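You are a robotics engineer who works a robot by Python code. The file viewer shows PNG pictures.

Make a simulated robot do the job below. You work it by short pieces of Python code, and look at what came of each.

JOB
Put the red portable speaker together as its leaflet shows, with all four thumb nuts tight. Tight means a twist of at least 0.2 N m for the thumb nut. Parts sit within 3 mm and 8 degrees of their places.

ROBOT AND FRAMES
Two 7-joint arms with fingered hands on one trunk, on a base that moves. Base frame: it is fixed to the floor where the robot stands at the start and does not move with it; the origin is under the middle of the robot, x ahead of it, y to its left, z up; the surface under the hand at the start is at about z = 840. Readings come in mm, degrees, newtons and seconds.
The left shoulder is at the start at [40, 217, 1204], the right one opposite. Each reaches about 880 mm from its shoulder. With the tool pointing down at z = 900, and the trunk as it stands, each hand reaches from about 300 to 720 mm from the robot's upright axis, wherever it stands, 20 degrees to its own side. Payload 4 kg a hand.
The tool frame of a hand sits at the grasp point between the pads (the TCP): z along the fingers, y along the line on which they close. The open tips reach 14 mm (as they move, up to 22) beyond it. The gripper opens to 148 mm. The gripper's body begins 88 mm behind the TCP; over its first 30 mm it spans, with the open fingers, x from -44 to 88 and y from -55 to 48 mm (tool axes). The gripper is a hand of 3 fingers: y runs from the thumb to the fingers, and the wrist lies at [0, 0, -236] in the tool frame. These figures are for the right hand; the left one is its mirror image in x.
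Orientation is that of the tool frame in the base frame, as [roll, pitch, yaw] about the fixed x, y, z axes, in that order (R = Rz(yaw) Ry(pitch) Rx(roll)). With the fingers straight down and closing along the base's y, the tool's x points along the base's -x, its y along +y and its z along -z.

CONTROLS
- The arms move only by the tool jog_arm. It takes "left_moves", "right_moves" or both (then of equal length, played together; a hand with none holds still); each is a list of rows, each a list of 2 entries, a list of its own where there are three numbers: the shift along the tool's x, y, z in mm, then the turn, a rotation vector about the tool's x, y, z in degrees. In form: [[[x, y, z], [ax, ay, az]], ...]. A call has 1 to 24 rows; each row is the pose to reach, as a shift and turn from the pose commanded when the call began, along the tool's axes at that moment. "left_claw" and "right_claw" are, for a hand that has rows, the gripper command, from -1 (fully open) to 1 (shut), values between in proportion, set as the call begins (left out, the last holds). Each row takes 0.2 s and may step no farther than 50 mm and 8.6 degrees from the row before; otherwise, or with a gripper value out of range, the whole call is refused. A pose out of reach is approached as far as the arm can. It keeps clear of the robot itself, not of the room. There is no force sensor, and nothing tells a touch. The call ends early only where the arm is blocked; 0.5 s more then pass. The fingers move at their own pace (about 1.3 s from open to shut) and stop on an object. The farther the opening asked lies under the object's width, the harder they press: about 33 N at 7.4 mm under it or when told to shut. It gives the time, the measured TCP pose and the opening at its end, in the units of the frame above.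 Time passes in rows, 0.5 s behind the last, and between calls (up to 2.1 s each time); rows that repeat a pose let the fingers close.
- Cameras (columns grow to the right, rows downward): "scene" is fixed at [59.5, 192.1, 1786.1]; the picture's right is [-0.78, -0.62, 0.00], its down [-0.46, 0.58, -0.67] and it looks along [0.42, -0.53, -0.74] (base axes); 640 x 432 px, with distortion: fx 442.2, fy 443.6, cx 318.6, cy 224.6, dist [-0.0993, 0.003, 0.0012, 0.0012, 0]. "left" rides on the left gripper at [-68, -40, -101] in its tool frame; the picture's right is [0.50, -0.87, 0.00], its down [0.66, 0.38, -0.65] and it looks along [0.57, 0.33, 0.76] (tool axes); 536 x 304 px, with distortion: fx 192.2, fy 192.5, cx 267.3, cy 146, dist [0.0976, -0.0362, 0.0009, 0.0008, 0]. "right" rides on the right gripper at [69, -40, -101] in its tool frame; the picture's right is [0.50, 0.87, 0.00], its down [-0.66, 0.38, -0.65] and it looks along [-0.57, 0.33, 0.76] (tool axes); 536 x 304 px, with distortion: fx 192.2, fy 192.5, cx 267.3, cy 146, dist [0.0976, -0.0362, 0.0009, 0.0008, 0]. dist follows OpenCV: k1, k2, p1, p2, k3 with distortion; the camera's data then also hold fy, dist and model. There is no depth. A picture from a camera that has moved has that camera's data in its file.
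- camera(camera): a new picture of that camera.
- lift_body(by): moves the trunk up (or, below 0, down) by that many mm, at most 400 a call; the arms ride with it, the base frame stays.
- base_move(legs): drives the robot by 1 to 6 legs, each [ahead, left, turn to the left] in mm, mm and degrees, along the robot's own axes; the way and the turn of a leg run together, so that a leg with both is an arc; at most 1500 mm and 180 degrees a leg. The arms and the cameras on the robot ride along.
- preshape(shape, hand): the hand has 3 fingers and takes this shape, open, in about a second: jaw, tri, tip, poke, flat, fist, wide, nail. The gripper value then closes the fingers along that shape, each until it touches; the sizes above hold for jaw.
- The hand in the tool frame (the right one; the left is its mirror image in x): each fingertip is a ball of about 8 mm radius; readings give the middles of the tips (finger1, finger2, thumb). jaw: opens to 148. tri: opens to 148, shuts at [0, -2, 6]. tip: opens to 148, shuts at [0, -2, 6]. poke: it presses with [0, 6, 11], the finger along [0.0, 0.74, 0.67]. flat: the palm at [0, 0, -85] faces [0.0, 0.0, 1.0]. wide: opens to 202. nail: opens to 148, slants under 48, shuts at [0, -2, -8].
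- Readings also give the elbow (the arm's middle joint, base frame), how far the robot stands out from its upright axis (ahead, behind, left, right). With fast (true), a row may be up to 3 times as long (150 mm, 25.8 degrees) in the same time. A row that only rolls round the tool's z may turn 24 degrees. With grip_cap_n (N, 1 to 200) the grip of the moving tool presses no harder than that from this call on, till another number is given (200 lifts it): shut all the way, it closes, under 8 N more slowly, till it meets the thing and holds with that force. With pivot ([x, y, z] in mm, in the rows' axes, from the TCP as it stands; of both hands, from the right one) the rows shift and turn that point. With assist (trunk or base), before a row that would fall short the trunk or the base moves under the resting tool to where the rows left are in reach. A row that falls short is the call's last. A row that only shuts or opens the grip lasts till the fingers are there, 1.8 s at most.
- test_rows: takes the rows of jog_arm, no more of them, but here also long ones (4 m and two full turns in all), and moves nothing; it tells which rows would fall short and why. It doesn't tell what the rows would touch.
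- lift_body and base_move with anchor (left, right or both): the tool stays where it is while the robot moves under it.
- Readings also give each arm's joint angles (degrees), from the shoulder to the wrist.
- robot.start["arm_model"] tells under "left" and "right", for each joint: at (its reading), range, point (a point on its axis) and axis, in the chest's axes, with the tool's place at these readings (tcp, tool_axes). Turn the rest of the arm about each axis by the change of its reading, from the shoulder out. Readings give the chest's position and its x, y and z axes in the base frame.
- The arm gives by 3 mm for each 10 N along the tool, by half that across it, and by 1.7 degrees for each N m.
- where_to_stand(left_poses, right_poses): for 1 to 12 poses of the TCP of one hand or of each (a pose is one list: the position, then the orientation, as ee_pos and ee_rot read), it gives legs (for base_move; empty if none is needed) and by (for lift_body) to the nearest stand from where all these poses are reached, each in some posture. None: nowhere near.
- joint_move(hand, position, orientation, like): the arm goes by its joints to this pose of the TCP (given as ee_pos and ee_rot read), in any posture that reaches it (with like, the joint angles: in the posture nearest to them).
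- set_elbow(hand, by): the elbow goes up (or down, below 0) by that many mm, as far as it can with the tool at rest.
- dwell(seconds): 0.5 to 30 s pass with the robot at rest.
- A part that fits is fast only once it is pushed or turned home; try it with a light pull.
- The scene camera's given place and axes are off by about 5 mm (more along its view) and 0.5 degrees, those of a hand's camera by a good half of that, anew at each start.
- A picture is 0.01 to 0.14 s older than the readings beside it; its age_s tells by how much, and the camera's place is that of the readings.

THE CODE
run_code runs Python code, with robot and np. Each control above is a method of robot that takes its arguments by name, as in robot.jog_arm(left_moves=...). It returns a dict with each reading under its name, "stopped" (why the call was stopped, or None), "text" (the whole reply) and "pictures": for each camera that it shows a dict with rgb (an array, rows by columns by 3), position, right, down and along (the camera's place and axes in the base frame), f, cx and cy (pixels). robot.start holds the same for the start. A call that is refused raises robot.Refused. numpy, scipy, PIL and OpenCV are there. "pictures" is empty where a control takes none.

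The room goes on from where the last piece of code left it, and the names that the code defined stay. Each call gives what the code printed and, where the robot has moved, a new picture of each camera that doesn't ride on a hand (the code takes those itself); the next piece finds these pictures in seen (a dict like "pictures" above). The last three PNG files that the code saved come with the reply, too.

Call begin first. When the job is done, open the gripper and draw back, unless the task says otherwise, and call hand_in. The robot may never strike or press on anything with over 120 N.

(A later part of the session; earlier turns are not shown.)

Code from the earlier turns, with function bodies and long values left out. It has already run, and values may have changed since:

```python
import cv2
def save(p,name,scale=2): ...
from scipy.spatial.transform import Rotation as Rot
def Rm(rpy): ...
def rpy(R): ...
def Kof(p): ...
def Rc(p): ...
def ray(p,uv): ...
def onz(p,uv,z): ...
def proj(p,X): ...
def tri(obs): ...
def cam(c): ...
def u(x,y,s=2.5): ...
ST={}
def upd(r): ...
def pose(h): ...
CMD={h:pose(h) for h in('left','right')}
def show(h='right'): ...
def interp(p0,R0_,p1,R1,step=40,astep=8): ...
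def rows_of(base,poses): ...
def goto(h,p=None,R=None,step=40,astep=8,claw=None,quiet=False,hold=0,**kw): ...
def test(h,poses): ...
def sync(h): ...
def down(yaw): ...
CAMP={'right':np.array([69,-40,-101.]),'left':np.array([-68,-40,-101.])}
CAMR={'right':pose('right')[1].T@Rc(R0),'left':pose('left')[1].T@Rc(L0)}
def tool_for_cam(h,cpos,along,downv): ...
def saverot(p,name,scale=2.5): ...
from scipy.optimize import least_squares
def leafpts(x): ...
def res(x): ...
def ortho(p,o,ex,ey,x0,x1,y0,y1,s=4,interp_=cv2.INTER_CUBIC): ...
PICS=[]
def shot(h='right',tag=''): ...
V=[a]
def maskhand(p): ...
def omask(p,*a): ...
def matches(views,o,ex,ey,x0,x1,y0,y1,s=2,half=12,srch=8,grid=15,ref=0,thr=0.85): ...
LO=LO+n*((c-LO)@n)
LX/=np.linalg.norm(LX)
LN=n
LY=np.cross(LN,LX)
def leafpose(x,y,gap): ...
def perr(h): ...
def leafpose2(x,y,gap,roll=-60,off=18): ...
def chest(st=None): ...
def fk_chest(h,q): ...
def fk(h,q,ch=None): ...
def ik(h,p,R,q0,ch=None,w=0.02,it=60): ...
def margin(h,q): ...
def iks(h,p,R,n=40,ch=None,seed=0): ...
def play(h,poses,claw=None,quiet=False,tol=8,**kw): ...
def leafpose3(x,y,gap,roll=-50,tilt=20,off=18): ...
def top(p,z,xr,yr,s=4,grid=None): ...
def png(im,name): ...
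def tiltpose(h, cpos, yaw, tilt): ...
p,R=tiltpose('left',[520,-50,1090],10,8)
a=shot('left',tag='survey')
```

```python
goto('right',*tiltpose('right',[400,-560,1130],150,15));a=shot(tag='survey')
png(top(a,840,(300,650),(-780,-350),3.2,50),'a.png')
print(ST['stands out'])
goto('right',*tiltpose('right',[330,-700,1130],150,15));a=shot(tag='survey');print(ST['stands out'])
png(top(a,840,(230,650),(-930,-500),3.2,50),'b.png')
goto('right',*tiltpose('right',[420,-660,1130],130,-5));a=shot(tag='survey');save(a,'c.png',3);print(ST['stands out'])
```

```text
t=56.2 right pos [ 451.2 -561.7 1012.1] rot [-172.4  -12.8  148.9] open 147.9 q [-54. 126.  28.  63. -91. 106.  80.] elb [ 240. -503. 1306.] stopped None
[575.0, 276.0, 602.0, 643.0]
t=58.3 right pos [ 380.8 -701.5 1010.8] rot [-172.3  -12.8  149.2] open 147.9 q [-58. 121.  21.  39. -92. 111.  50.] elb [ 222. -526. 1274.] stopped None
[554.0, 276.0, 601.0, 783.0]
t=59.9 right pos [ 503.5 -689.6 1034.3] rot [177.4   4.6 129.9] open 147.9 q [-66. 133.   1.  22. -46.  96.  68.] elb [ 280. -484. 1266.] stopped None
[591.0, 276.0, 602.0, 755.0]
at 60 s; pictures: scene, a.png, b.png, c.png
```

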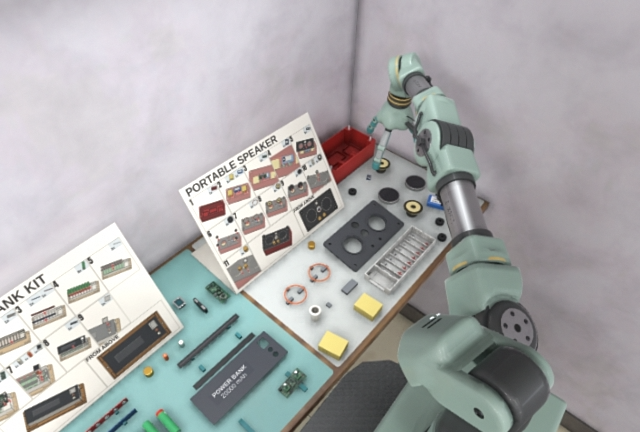

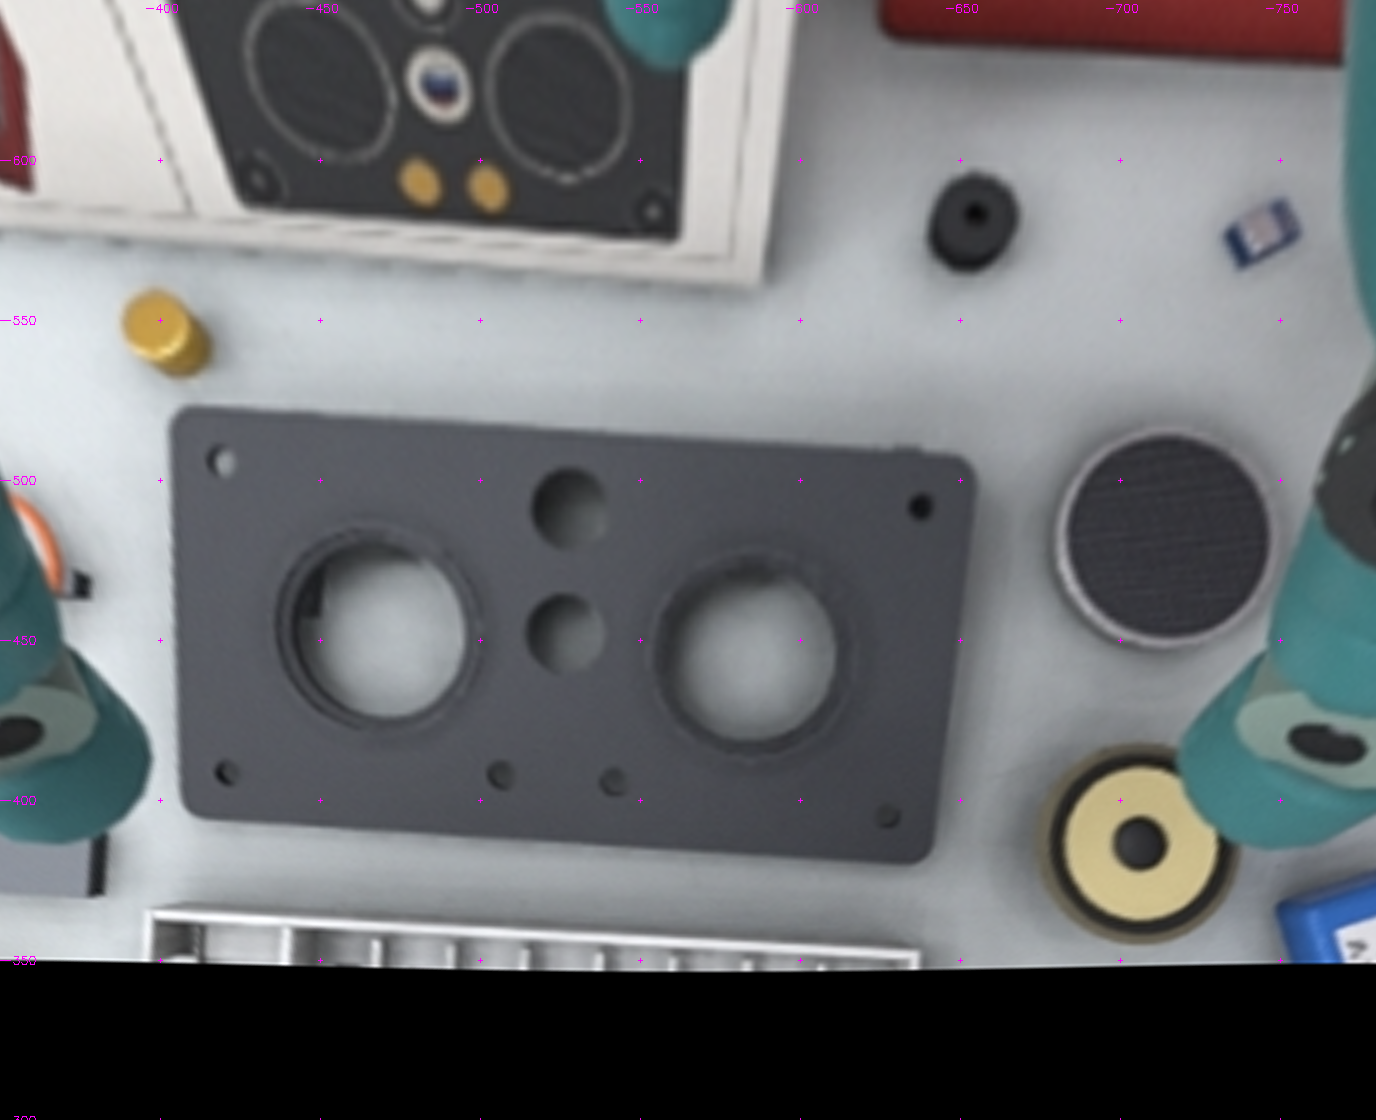

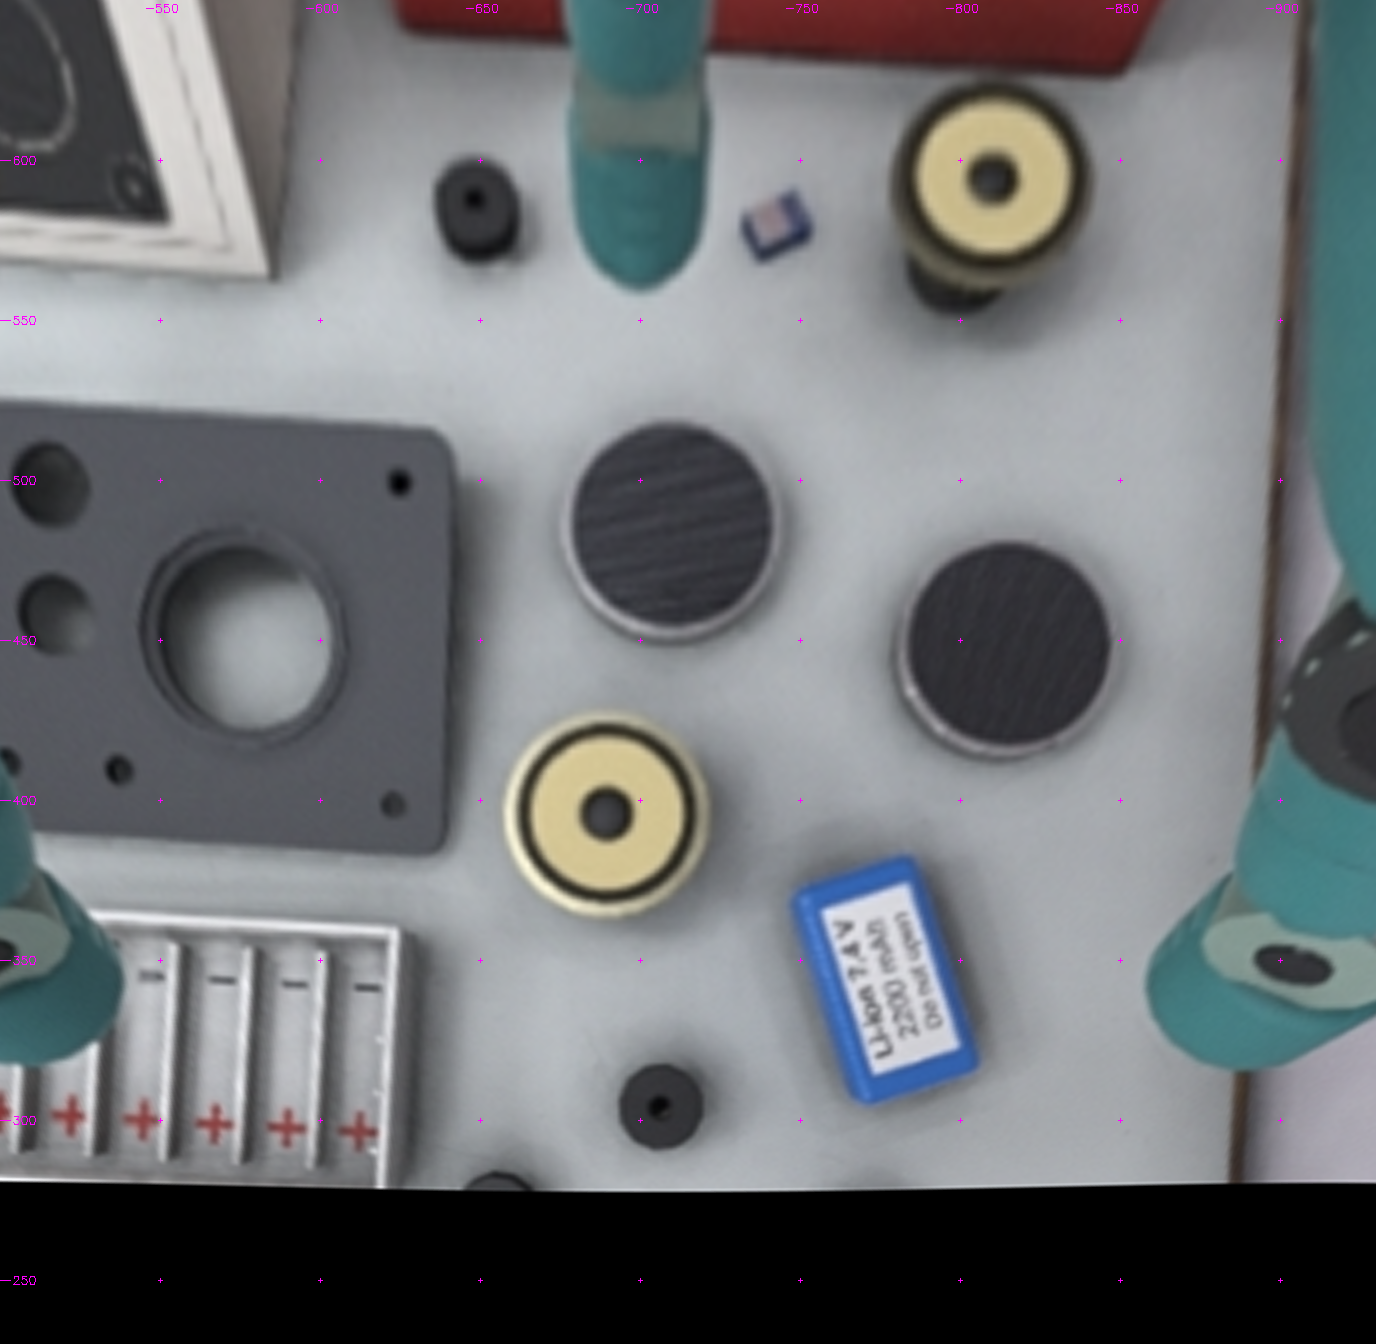

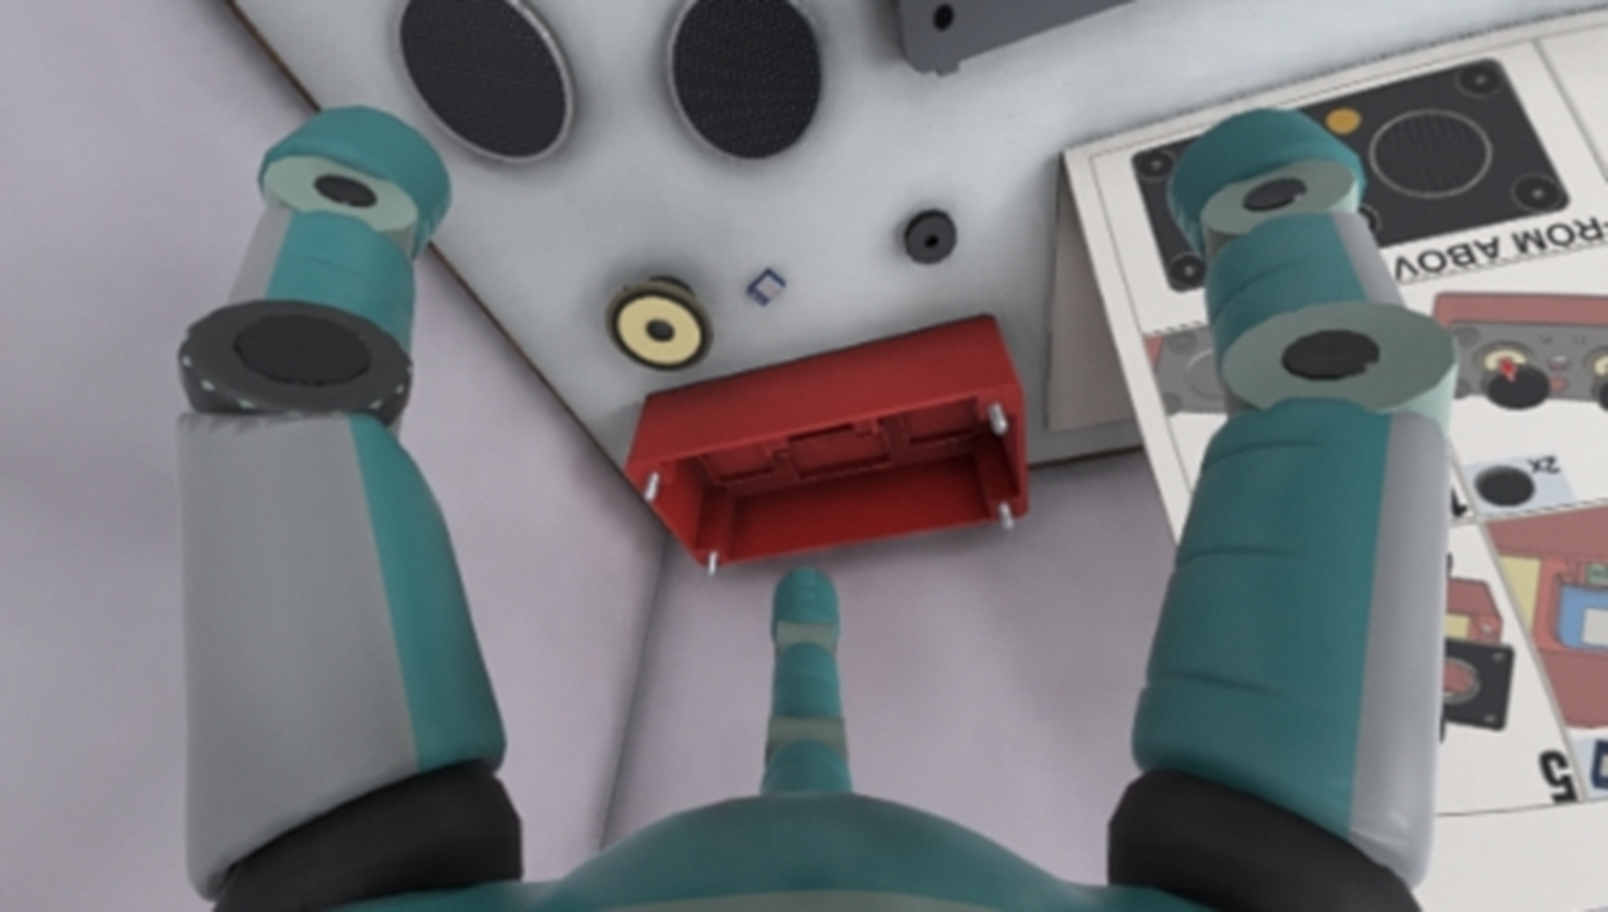

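```python
goto('right',[400,-560,1080],down(170))
views=V+[p for p in PICS if p['tag']=='leaf']
views=[v for v in views]
TR=matches(views,LO,LX,LY,0,420,0,300,s=2,half=11,srch=8,grid=11,thr=0.85)
print(len(views),len(TR),sum(len(t) for t in TR))
# free per-view pose + planar points
ids=[v['id'] for v in views];ix={i:k for k,i in enumerate(ids)}
def projRT(p,R,t,X):
    Xc=(X-t)@R;a=Xc[:,0]/Xc[:,2];b=Xc[:,1]/Xc[:,2];r2=a*a+b*b
    k1,k2,p1,p2,k3=p['dist'];q=1+k1*r2+k2*r2*r2
    return np.c_[p['f']*(a*q+2*p1*a*b+p2*(r2+2*a*a))+p['cx'],p['fy']*(b*q+p1*(r2+2*b*b)+2*p2*a*b)+p['cy']]
from scipy.sparse import lil_matrix
TR=[t for t in TR if len(t)>=3]
X0=np.array([tri([(PICS[i],uv) for i,uv in t])[0] for t in TR])
oi=np.array([ix[i] for t in TR for i,uv in t]);oj=np.array([j for j,t in enumerate(TR) for _ in t]);ouv=np.array([uv for t in TR for i,uv in t])
nv=len(views)
def poses_(x):
    he=x[:6];out=[]
    for k,v in enumerate(views):
        d=x[6+6*k:12+6*k];R=Rot.from_rotvec(np.radians(d[3:])).as_matrix()@Rc(v)
        out.append((R@Rot.from_rotvec(np.radians(he[3:])).as_matrix(),v['position']+d[:3]+R@he[:3]))
    return out
def resb(x):
    X=x[6+6*nv:].reshape(-1,3);r=np.zeros((len(oi),2))
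    for k,(R,t) in enumerate(poses_(x)):
        m=oi==k
        if m.any(): r[m]=projRT(views[k],R,t,X[oj[m]])-ouv[m]
    r=r/0.2;r=r/np.sqrt(1+(r*r).sum(1,keepdims=True)/4)**.5
    return np.r_[r.ravel(),x[:3]/3,x[3:6]/.3,(x[6:6+6*nv].reshape(-1,6)/np.array([1,1,1,.15,.15,.15])).ravel()]
x0=np.r_[np.zeros(6+6*nv),X0.ravel()]
Sp=lil_matrix((len(resb(x0)),len(x0)),dtype=int)
for m in range(len(oi)):
    Sp[2*m:2*m+2,:6]=1;Sp[2*m:2*m+2,6+6*oi[m]:12+6*oi[m]]=1;Sp[2*m:2*m+2,6+6*nv+3*oj[m]:9+6*nv+3*oj[m]]=1
for k in range(6+6*nv): Sp[2*len(oi)+k,k]=1
f=least_squares(resb,x0,jac_sparsity=Sp,x_scale='jac',max_nfev=60)
np.set_printoptions(precision=2)
print('he',f.x[:6],'rms px',np.sqrt(np.mean(f.fun[:2*len(oi)]**2))*.2)
for k,v in enumerate(views):
    d=f.x[6+6*k:12+6*k];print(v['id'],(oi==k).sum(),d,'| ee-based diff',(v['tp']+v['tR']@CAMP['right'])-v['position'])
```

```text
t=61.9 right pos [ 399.7 -559.  1080.8] rot [-179.9   -0.3  169.8] open 147.9 q [-19. 135. -15.  88. -59.  73.  66.] elb [ 151. -481. 1428.] stopped None
15 555 2726
he [-0.91  3.04  1.2  -0.13 -0.07 -0.1 ] rms px 0.05586488570753816
0 282 [-0.8  -0.39  0.45  0.01  0.02 -0.03] | ee-based diff [-0.7   0.    0.34]
1 233 [-0.45  0.29  1.11 -0.    0.07  0.02] | ee-based diff [0.44 0.45 0.3 ]
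2 295 [-0.1   0.23  0.09  0.02  0.08  0.01] | ee-based diff [ 1.33 -0.18 -0.47]
3 345 [-0.21  0.74 -0.7   0.09  0.05  0.  ] | ee-based diff [-1.55  1.65 -0.82]
4 256 [ 1.15 -0.44 -0.17  0.01  0.22 -0.02] | ee-based diff [-0.06 -1.89  0.12]
5 47 [-0.29 -0.36  0.74  0.01 -0.05 -0.01] | ee-based diff [ 0.89  0.55 -0.38]
6 78 [-0.03 -0.05 -1.17  0.01 -0.   -0.07] | ee-based diff [-0.18  0.2  -2.18]
7 80 [ 0.43 -0.46 -0.04 -0.02 -0.12  0.02] | ee-based diff [ 0.77  0.54 -0.27]
8 84 [ 0.71  0.49  0.81  0.03 -0.13 -0.05] | ee-based diff [ 1.69 -0.04 -1.33]
9 82 [-0.91 -1.1  -0.44 -0.01 -0.07 -0.04] | ee-based diff [ 0.49 -1.75 -1.95]
10 93 [-0.3   0.54  0.34 -0.03 -0.04  0.03] | ee-based diff [1.18 0.1  1.55]
11 87 [ 0.57 -0.63 -0.95  0.01  0.02  0.09] | ee-based diff [ 1.55 -1.95 -1.19]
12 234 [ 0.58 -0.1  -0.17  0.01  0.08  0.06] | ee-based diff [ 1.   -0.45 -0.55]
13 223 [-0.01  0.69  0.65 -0.07 -0.08 -0.02] | ee-based diff [ 1.92 -0.86  0.64]
14 189 [-0.34  0.5  -0.55 -0.04 -0.04 -0.01] | ee-based diff [ 0.14 -1.09 -1.55]
at 62 s; pictures: scene
```

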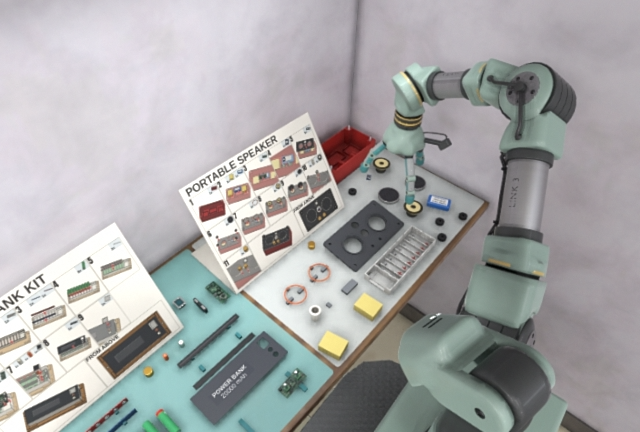

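```python
goto('right',*tiltpose('right',[400,-640,1030],230,-10));a=shot(tag='baffle');save(a,'a.png',3)
goto('right',*tiltpose('right',[440,-480,1060],180,0),quiet=True)
goto('right',*tiltpose('right',[330,-480,1020],150,-10));a=shot(tag='baffle');save(a,'b.png',3)
```

```text
t=64.0 right pos [ 414.3 -543.1  944.2] rot [ 174.9    8.6 -130.5] open 147.9 q [-36. 118.   1.  85. -66.  66.  11.] elb [ 164. -540. 1317.] stopped None
t=67.9 right pos [ 426.7 -481.1  935.3] rot [174.9   8.8 149.3] open 147.9 q [-34. 131.  -9. 108. -72.  33. 128.] elb [ 195. -496. 1376.] stopped None
at 68 s; pictures: scene, a.png, b.png
```

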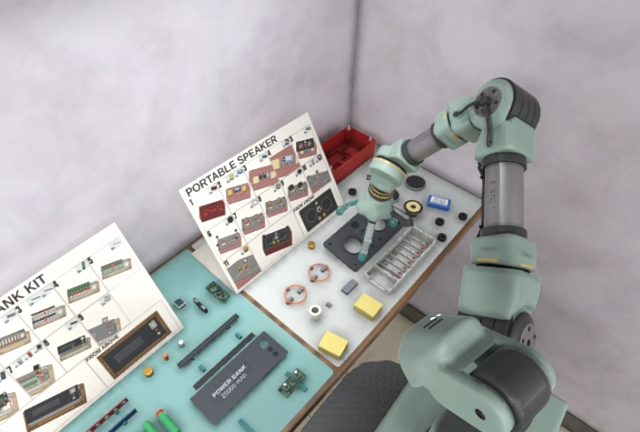

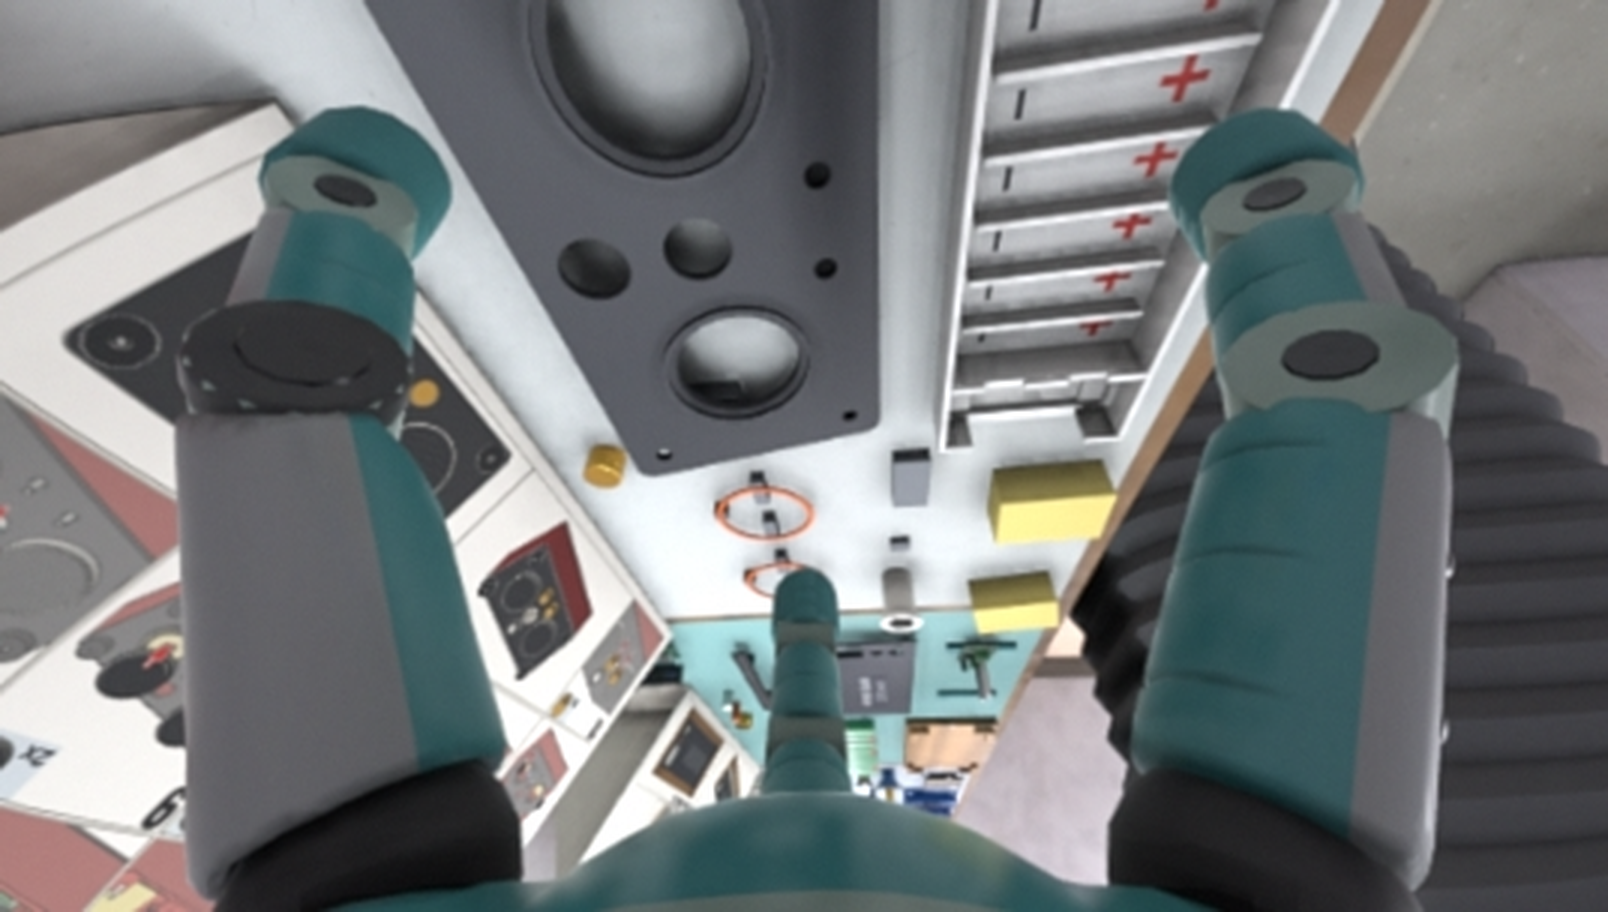

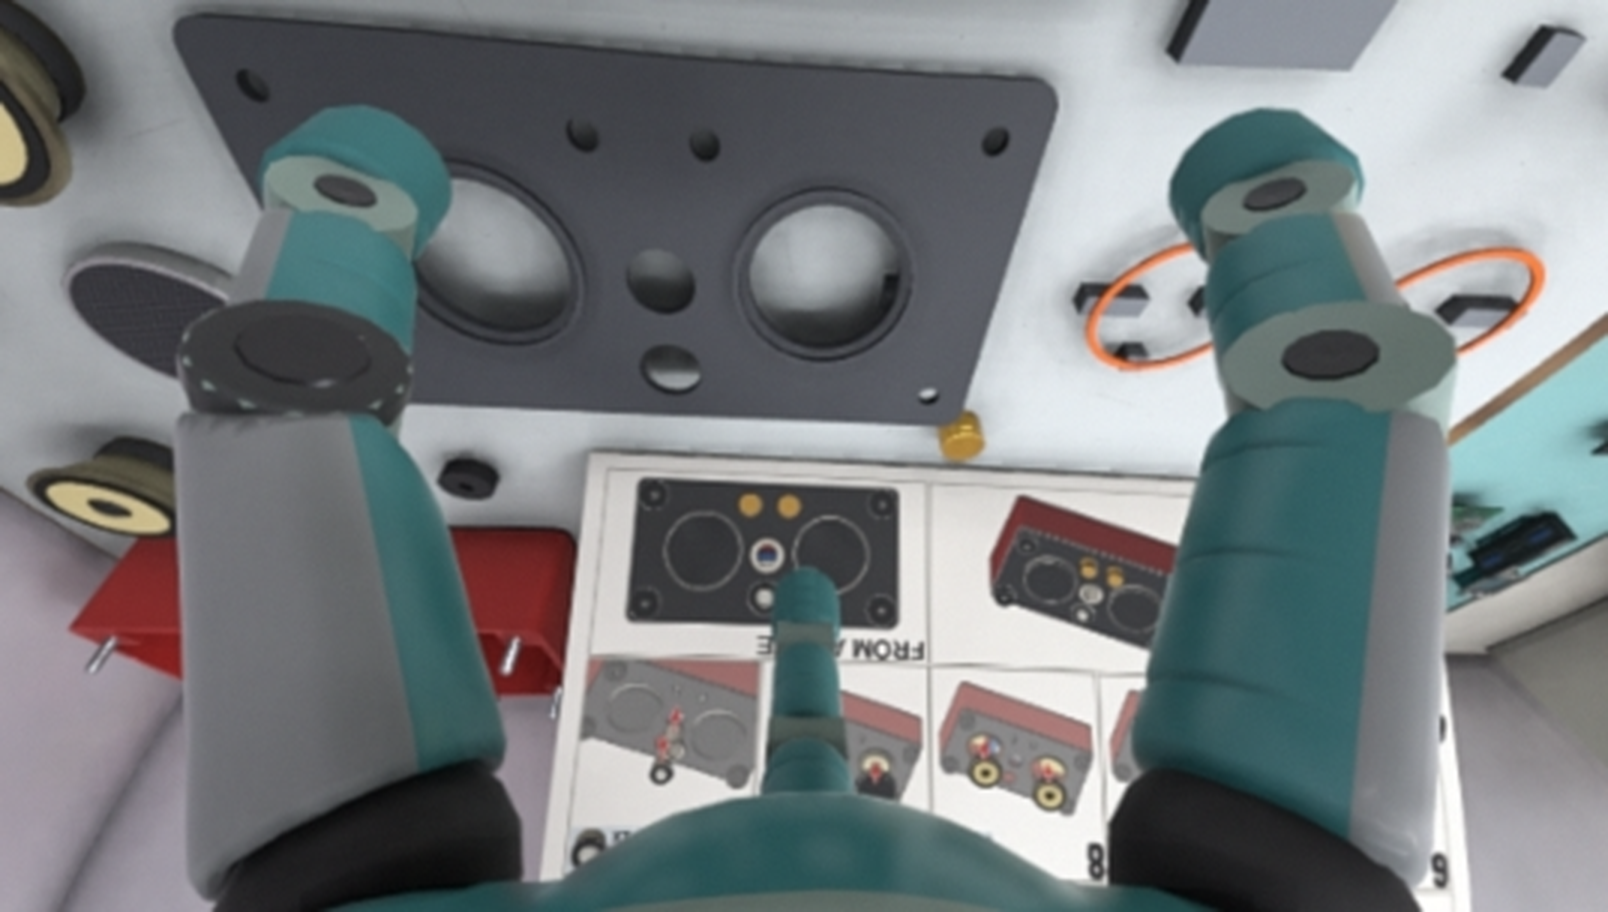

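```python
CV=[]
for pos,yaw,tilt in [((470,-440,1010),150,-15),((480,-450,1020),110,0),((480,-480,1030),175,0),((490,-500,1020),205,0),((480,-520,1020),225,-10),((470,-480,1060),160,10)]:
    R=down(yaw)@Rot.from_rotvec(CAMR['right'][:,0]*np.radians(tilt)).as_matrix()
    try: goto('right',pos,R)
    except RuntimeError: pass
    CV.append(shot(tag='cal'))
def calib(views,o,ex,ey,box,he0=None,prior=None):
    TR=matches(views,o,ex,ey,*box,s=2,half=11,srch=8,grid=11,thr=0.85)
    TR=[t for t in TR if len(t)>=3]
    ix={v['id']:k for k,v in enumerate(views)};nv=len(views)
    X0=np.array([tri([(PICS[i],uv) for i,uv in t])[0] for t in TR])
    oi=np.array([ix[i] for t in TR for i,uv in t]);oj=np.array([j for j,t in enumerate(TR) for _ in t]);ouv=np.array([uv for t in TR for i,uv in t])
    h=views[0]['h']
    def poses_(x):
        he=x[:6];out=[]
        for k,v in enumerate(views):
            d=x[6+6*k:12+6*k];R=Rot.from_rotvec(np.radians(d[3:])).as_matrix()@Rc(v)
            out.append((R@Rot.from_rotvec(np.radians(he[3:])).as_matrix(),v['position']+d[:3]+R@he[:3]))
        return out
    def resb(x):
        X=x[6+6*nv:].reshape(-1,3);r=np.zeros((len(oi),2))
        for k,(R,t) in enumerate(poses_(x)):
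            m=oi==k
            if m.any(): r[m]=projRT(views[k],R,t,X[oj[m]])-ouv[m]
        r=r/0.15;r=r/np.sqrt(1+(r*r).sum(1,keepdims=True)/4)**.5
        return np.r_[r.ravel(),x[:3]/3,x[3:6]/.3,(x[6:6+6*nv].reshape(-1,6)/np.array([.65,.65,.65,.07,.07,.07])).ravel()]
    x=np.r_[np.zeros(6+6*nv),X0.ravel()];npar=6+6*nv
    import scipy.sparse as sp, scipy.sparse.linalg as spl
    from scipy.optimize._numdiff import approx_derivative,group_columns
    Sp=lil_matrix((len(resb(x)),len(x)),dtype=int)
    for m in range(len(oi)):
        Sp[2*m:2*m+2,:6]=1;Sp[2*m:2*m+2,6+6*oi[m]:12+6*oi[m]]=1;Sp[2*m:2*m+2,npar+3*oj[m]:npar+3+3*oj[m]]=1
    for k in range(npar): Sp[2*len(oi)+k,k]=1
    g=group_columns(Sp)
    for it in range(12):
        r=resb(x);J=approx_derivative(resb,x,method='2-point',abs_step=1e-4,sparsity=(Sp,g))
        H=(J.T@J+1e-6*sp.eye(len(x))).tocsc();x=x-spl.spsolve(H,J.T@r)
    lu=spl.splu(H);sd=[np.sqrt(lu.solve(np.eye(len(x),1,-k).ravel())[k]) for k in range(6)]
    print('he',x[:6],'sd',np.array(sd),'rms px',np.sqrt(np.mean(resb(x)[:2*len(oi)]**2))*.15)
    print('n',[int((oi==k).sum()) for k in range(nv)],'noise',x[6:npar].reshape(-1,6).std(0))
    return x[:6],x[npar:].reshape(-1,3),x[6:npar].reshape(-1,6)
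HE={}
HE['right'],XL,dd=calib(views+CV,LO,LX,LY,(0,420,0,300))
print(dd[-6:])
```

```text
t=69.2 right pos [ 471.3 -439.8 1011. ] rot [172.2  12.8 148.8] open 147.9 q [-28. 136.  -3. 108. -68.  38. 129.] elb [ 192. -471. 1415.] stopped None
t=70.9 right pos [ 480.  -450.1 1020.5] rot [179.9  -0.2 109.7] open 147.9 q [-38. 138.   7.  91. -63.  66. 149.] elb [ 229. -460. 1396.] stopped None
t=73.3 right pos [ 479.6 -479.6 1030.6] rot [-180.    -0.2  174.6] open 147.9 q [-38. 132.  12.  86. -72.  75.  80.] elb [ 217. -480. 1375.] stopped None
t=75.3 right pos [ 490.3 -499.7 1021.1] rot [ 179.7   -0.2 -155.2] open 147.9 q [-42. 131.  15.  81. -73.  77.  46.] elb [ 224. -488. 1359.] stopped None
t=76.3 right pos [ 479.  -519.5 1020.4] rot [ 174.7    8.6 -135.7] open 147.9 q [-42. 123.  17.  75. -70.  82.  15.] elb [ 197. -517. 1330.] stopped None
t=79.3 right pos [ 469.4 -478.6 1060. ] rot [-175.    -8.6  159.7] open 147.9 q [-41. 137.  14.  78. -74.  92.  85.] elb [ 238. -458. 1384.] stopped None
he [-0.54  3.34  1.91 -0.05 -0.02 -0.15] sd [0.31 0.37 0.32 0.04 0.03 0.04] rms px 0.07817137764156638
n [282, 258, 320, 351, 261, 47, 78, 80, 84, 82, 93, 87, 234, 224, 189, 273, 106, 238, 128, 135, 183] noise [0.56 0.71 0.66 0.05 0.05 0.04]
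[[ 0.35  1.59 -0.44 -0.03  0.01  0.03]
 [ 0.23 -0.7  -0.54  0.06 -0.02 -0.  ]
 [ 0.35  0.25 -0.58  0.01 -0.02 -0.02]
 [-0.6   0.91  0.4   0.14  0.01 -0.04]
 [-0.13 -0.04 -0.48 -0.12  0.02  0.07]
 [ 0.37 -1.67 -0.4   0.03  0.05  0.01]]
at 79 s; pictures: scene
```

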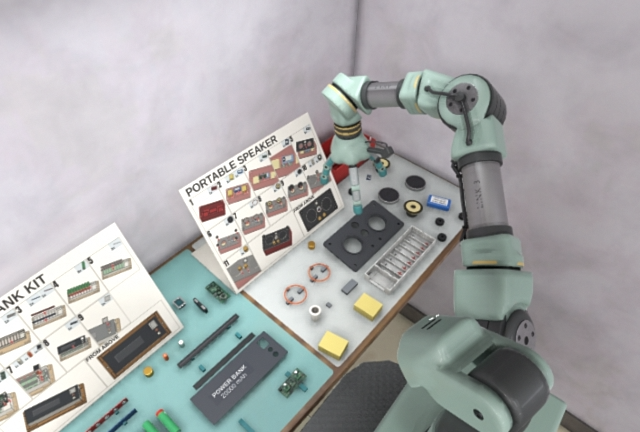

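```python
goto('right',[380,-580,1080],down(170))
goto('left',[430,150,1080],down(0))
CL=[]
for pos,yaw,tilt in [((470,-100,1040),-20,-10),((480,-150,1020),10,-15),((480,-170,1020),-45,0),((480,-180,1000),35,0),((450,-190,1060),0,10),((520,-170,1000),-10,-25),((500,-180,1000),50,-10),((480,-120,1000),-60,-15)]:
    R=down(yaw)@Rot.from_rotvec(CAMR['left'][:,0]*np.radians(tilt)).as_matrix()
    try: goto('left',pos,R)
    except RuntimeError: pass
    CL.append(shot('left',tag='cal'))
save(CL[1],'a.png',2)
HE['left'],XL2,dd=calib(CL,LO,LX,LY,(0,420,0,300))
for h in('left','right'):
    ps=[p for p in PICS if p['h']==h]
    print(h,np.mean([p['tR'].T@(p['position']-p['tp']) for p in ps],0),np.std([p['tR'].T@(p['position']-p['tp']) for p in ps],0))
    rr=Rot.from_matrix([p['tR'].T@Rc(p) for p in ps]);m=rr.mean();print(np.array2string(m.as_matrix(),precision=4),np.degrees((m.inv()*rr).as_rotvec()).std(0))
for X in(XL,XL2):
    d=(X-LO)@LN;A=np.c_[np.ones(len(X)),(X-LO)@LX-200,(X-LO)@LY-150];print(np.linalg.lstsq(A,d,rcond=None)[0]*[1,100,100])
```

```text
t=81.3 right pos [ 379.4 -577.5 1079.7] rot [-179.8    0.1  169.7] open 147.9 q [-11. 121.  -5.  88. -85.  90.  69.] elb [ 102. -533. 1370.] stopped None
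t=83.8 left pos [ 429.3  149.5 1079. ] rot [-179.7    0.1    0.2] open 147.9 q [  99.   37.  -78.  114. -122.  129.  123.] elb [ 346.  412. 1249.] stopped None
t=85.8 left pos [ 472.   -99.  1042.4] rot [174.9  -8.5 -19.9] open 147.9 q [  94.    3.  -80.   91. -129.  113.  121.] elb [ 406.  208. 1226.] stopped None
t=87.0 left pos [ 479.2 -151.  1020.8] rot [172.5 -13.   10.8] open 147.9 q [  91.   -6.  -81.   87. -142.  116.  152.] elb [ 404.  147. 1205.] stopped None
t=89.0 left pos [ 479.4 -170.5 1021.6] rot [-180.     0.1  -45.2] open 147.9 q [  98.  -14.  -89.   62. -120.  113.   85.] elb [ 384.   99. 1243.] stopped None
t=91.3 left pos [ 479.1 -181.  1000.5] rot [-179.9   -0.1   35.1] open 147.9 q [  90.  -17.  -81.   60. -136.  122.  160.] elb [ 380.   83. 1201.] stopped None
   >> ['left hand out of reach, approached as far as the arm can: row 5 (row 5: joint 2 at its end (1 is at the shoulder); short by 3.0 mm and 2.0 degrees)']
!! STOP/SHORT None err [-0.2  1.5 -0.7] [-0.41 -0.37  1.77]
t=92.9 left pos [ 449.8 -188.5 1059.3] rot [-175.4    8.3    2.1] open 147.9 q [ 101.  -23.  -86.   47. -122.  129.  116.] elb [ 357.   46. 1259.] stopped None
t=94.4 left pos [ 522.4 -170.3  999.6] rot [166.7 -21.8  -7.4] open 147.9 q [  86.   -2.  -81.   87. -144.   98.  138.] elb [ 403.  171. 1176.] stopped None
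t=96.5 left pos [ 500.3 -179.9  999.6] rot [174.7  -8.5  50.6] open 147.9 q [  89.  -18.  -79.   62. -150.  125.  174.] elb [ 377.   74. 1195.] stopped None
t=99.7 left pos [ 481.1 -119.8  998.4] rot [172.2 -13.1 -59.2] open 147.9 q [  87.    4.  -80.   86. -123.  101.   80.] elb [ 406.  212. 1186.] stopped None
he [-1.32  3.32 -3.89 -0.31  0.27 -0.13] sd [0.53 1.06 1.17 0.06 0.11 0.11] rms px 0.08785323742777566
n [211, 120, 125, 73, 114, 255, 66, 177] noise [0.4  0.55 0.53 0.03 0.03 0.05]
left [ -68.71  -39.98 -100.91] [0.82 0.95 0.78]
[[ 0.4998  0.6556  0.5661]
 [-0.8661  0.3785  0.3264]
 [-0.0002 -0.6534  0.757 ]] [0.09 0.06 0.06]
right [  69.23  -39.65 -101.67] [1.   0.97 0.75]
[[ 0.4999 -0.6553 -0.5662]
 [ 0.8661  0.3785  0.3266]
 [ 0.0002 -0.6537  0.7568]] [0.08 0.09 0.08]
[-2.42  0.46 -0.19]
[-4.73  0.26 -0.52]
at 100 s; pictures: scene, a.png
```

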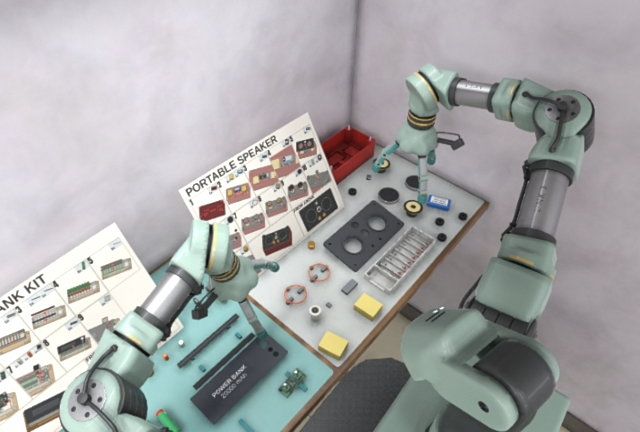

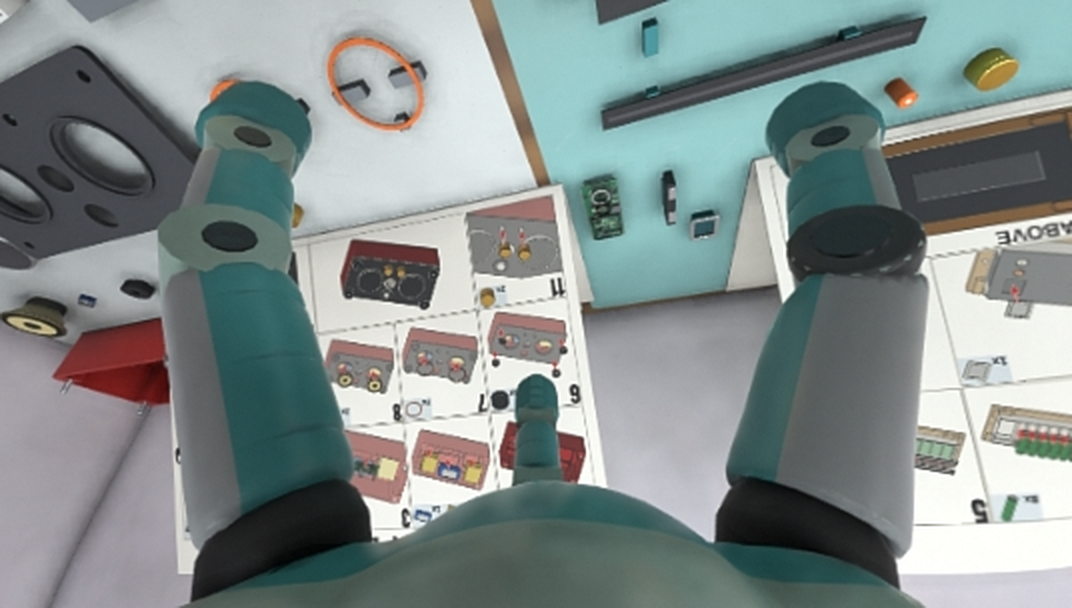

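```python
import scipy.sparse as sp, scipy.sparse.linalg as spl
from scipy.optimize._numdiff import approx_derivative,group_columns
def calib2(views,o,ex,ey,box):
    TR=matches(views,o,ex,ey,*box,s=2,half=11,srch=8,grid=11,thr=0.85)
    TR=[t for t in TR if len(t)>=3]
    ix={v['id']:k for k,v in enumerate(views)};nv=len(views)
    X0=np.array([tri([(PICS[i],uv) for i,uv in t])[0] for t in TR])
    oi=np.array([ix[i] for t in TR for i,uv in t]);oj=np.array([j for j,t in enumerate(TR) for _ in t]);ouv=np.array([uv for t in TR for i,uv in t])
    npar=12+6*nv
    def resb(x):
        X=x[npar:].reshape(-1,3);r=np.zeros((len(oi),2))
        for k,v in enumerate(views):
            he=x[:6] if v['h']=='right' else x[6:12]
            d=x[12+6*k:18+6*k];R=Rot.from_rotvec(np.radians(d[3:])).as_matrix()@Rc(v)
            m=oi==k
            if m.any(): r[m]=projRT(v,R@Rot.from_rotvec(np.radians(he[3:])).as_matrix(),v['position']+d[:3]+R@he[:3],X[oj[m]])-ouv[m]
        r=r/0.15;r=r/np.sqrt(1+(r*r).sum(1,keepdims=True)/4)**.5
        return np.r_[r.ravel(),x[:3]/3,x[3:6]/.3,x[6:9]/3,x[9:12]/.3,(x[12:npar].reshape(-1,6)/np.array([.65,.65,.65,.06,.06,.06])).ravel()]
    x=np.r_[np.zeros(npar),X0.ravel()]
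    Sp=lil_matrix((len(resb(x)),len(x)),dtype=int)
    for m in range(len(oi)):
        Sp[2*m:2*m+2,:12]=1;Sp[2*m:2*m+2,12+6*oi[m]:18+6*oi[m]]=1;Sp[2*m:2*m+2,npar+3*oj[m]:npar+3+3*oj[m]]=1
    for k in range(npar): Sp[2*len(oi)+k,k]=1
    g=group_columns(Sp)
    for it in range(12):
        r=resb(x);J=approx_derivative(resb,x,method='2-point',abs_step=1e-4,sparsity=(Sp,g))
        H=(J.T@J+1e-6*sp.eye(len(x))).tocsc();x=x-spl.spsolve(H,J.T@r)
    lu=spl.splu(H);sd=[np.sqrt(lu.solve(np.eye(len(x),1,-k).ravel())[k]) for k in range(12)]
    print('he',x[:12].reshape(2,6),'\nsd',np.array(sd),'rms px',np.sqrt(np.mean(resb(x)[:2*len(oi)]**2))*.15)
    print('noise',x[12:npar].reshape(-1,6).std(0))
    return x[:6],x[6:12],x[npar:].reshape(-1,3)
HE['right'],HE['left'],XL=calib2(views+CV+CL,LO,LX,LY,(0,420,0,300))
NOMR={'right':np.array([[0.5,-0.6554,-0.5661],[0.8660,0.3784,0.3268],[0,-0.6536,0.7569]]),'left':np.array([[0.5,0.6554,0.5661],[-0.8660,0.3784,0.3268],[0,-0.6536,0.7569]])}
NOMP={'right':np.array([69.0,-39.8,-101.2]),'left':np.array([-68.6,-39.8,-101.0])}
TC={}
for h in NOMR:
    u_,s_,vt=np.linalg.svd(NOMR[h]);NOMR[h]=u_@vt
    TC[h]=(NOMP[h]+NOMR[h]@HE[h][:3],NOMR[h]@Rot.from_rotvec(np.radians(HE[h][3:])).as_matrix());print(h,TC[h][0])
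def cor(p):
    """corrected copy: fused tool pose (tp,tR), camera from calibrated mount"""
    if p.get('cor') or p['h']=='scene': return p
    h=p['h'];q=dict(p);Rt=Rc(p)@NOMR[h].T
    Rt=Rt@Rot.from_rotvec(0.4*Rot.from_matrix(Rt.T@p['tR']).as_rotvec()).as_matrix()
    tp=0.5*(p['position']-Rt@NOMP[h])+0.5*p['tp']
    return setpose(q,tp,Rt)
def setpose(p,tp,Rt):
    q=dict(p);h=p['h'];R=Rt@TC[h][1]
    q.update(tp=np.array(tp,float),tR=Rt,position=tp+Rt@TC[h][0],right=R[:,0],down=R[:,1],along=R[:,2],cor=True);return q
def intool(p): return setpose(p,np.zeros(3),np.eye(3))
RAW=PICS;PICS=[cor(p) for p in RAW]
def shot(h='right',tag=''):
    r=upd(robot.camera(camera=h));p=dict(r['pictures'][h])
    if h!='scene':
        p['tp'],p['tR']=pose(h);p['tips']=np.array(ST[h+'_fingertips']);p['opening']=ST[h+'_opening'];p['cmd']=CMD[h]
    p['h']=h;p['tag']=tag;p['id']=len(PICS);p=cor(p);PICS.append(p);return p
def draw(p,pts=(),lines=(),crop=None,s=4,gamma=1.0):
    im=np.asarray(p['rgb']).astype(np.uint8)
    if gamma!=1: im=(255*(im/255.)**gamma).astype(np.uint8)
    x0,y0,x1,y1=crop or (0,0,im.shape[1],im.shape[0])
    im=cv2.resize(im[y0:y1,x0:x1],None,fx=s,fy=s,interpolation=cv2.INTER_CUBIC)
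    def T(uv): return (np.array(uv)-[x0,y0]+.5)*s-.5
    for X in pts:
        c=T(proj(p,X));cv2.drawMarker(im,(int(round(c[0])),int(round(c[1]))),(255,0,255),cv2.MARKER_CROSS,9,1)
    for k,L in enumerate(lines):
        c=T(proj(p,np.array(L)));cv2.polylines(im,[np.round(c*16).astype(np.int32)],False,[(255,0,255),(0,255,0),(255,255,0),(0,255,255)][k%4],1,cv2.LINE_AA,4)
    return im
def circ(c,r,R=np.eye(3),n=48):
    t=np.linspace(0,2*np.pi,n+1);return np.array(c)+(np.c_[np.cos(t),np.sin(t),0*t]*r)@R.T
a=intool(PICS[-1]);b=intool([p for p in PICS if p['h']=='right'][-1])
png(np.vstack([draw(v,v['tips'],s=2.5) for v in(a,b)]),'a.png')
```

```text
he [[-0.47  3.18  2.3  -0.04 -0.04 -0.12]
 [-1.34  3.48 -4.13 -0.33  0.17 -0.03]] 
sd [0.28 0.33 0.28 0.03 0.03 0.03 0.38 0.46 0.4  0.04 0.04 0.04] rms px 0.08106684298095687
noise [0.53 0.68 0.66 0.05 0.04 0.05]
right [  65.38  -38.25 -101.53]
left [ -69.33  -38.67 -106.4 ]
at 100 s; pictures: a.png
```

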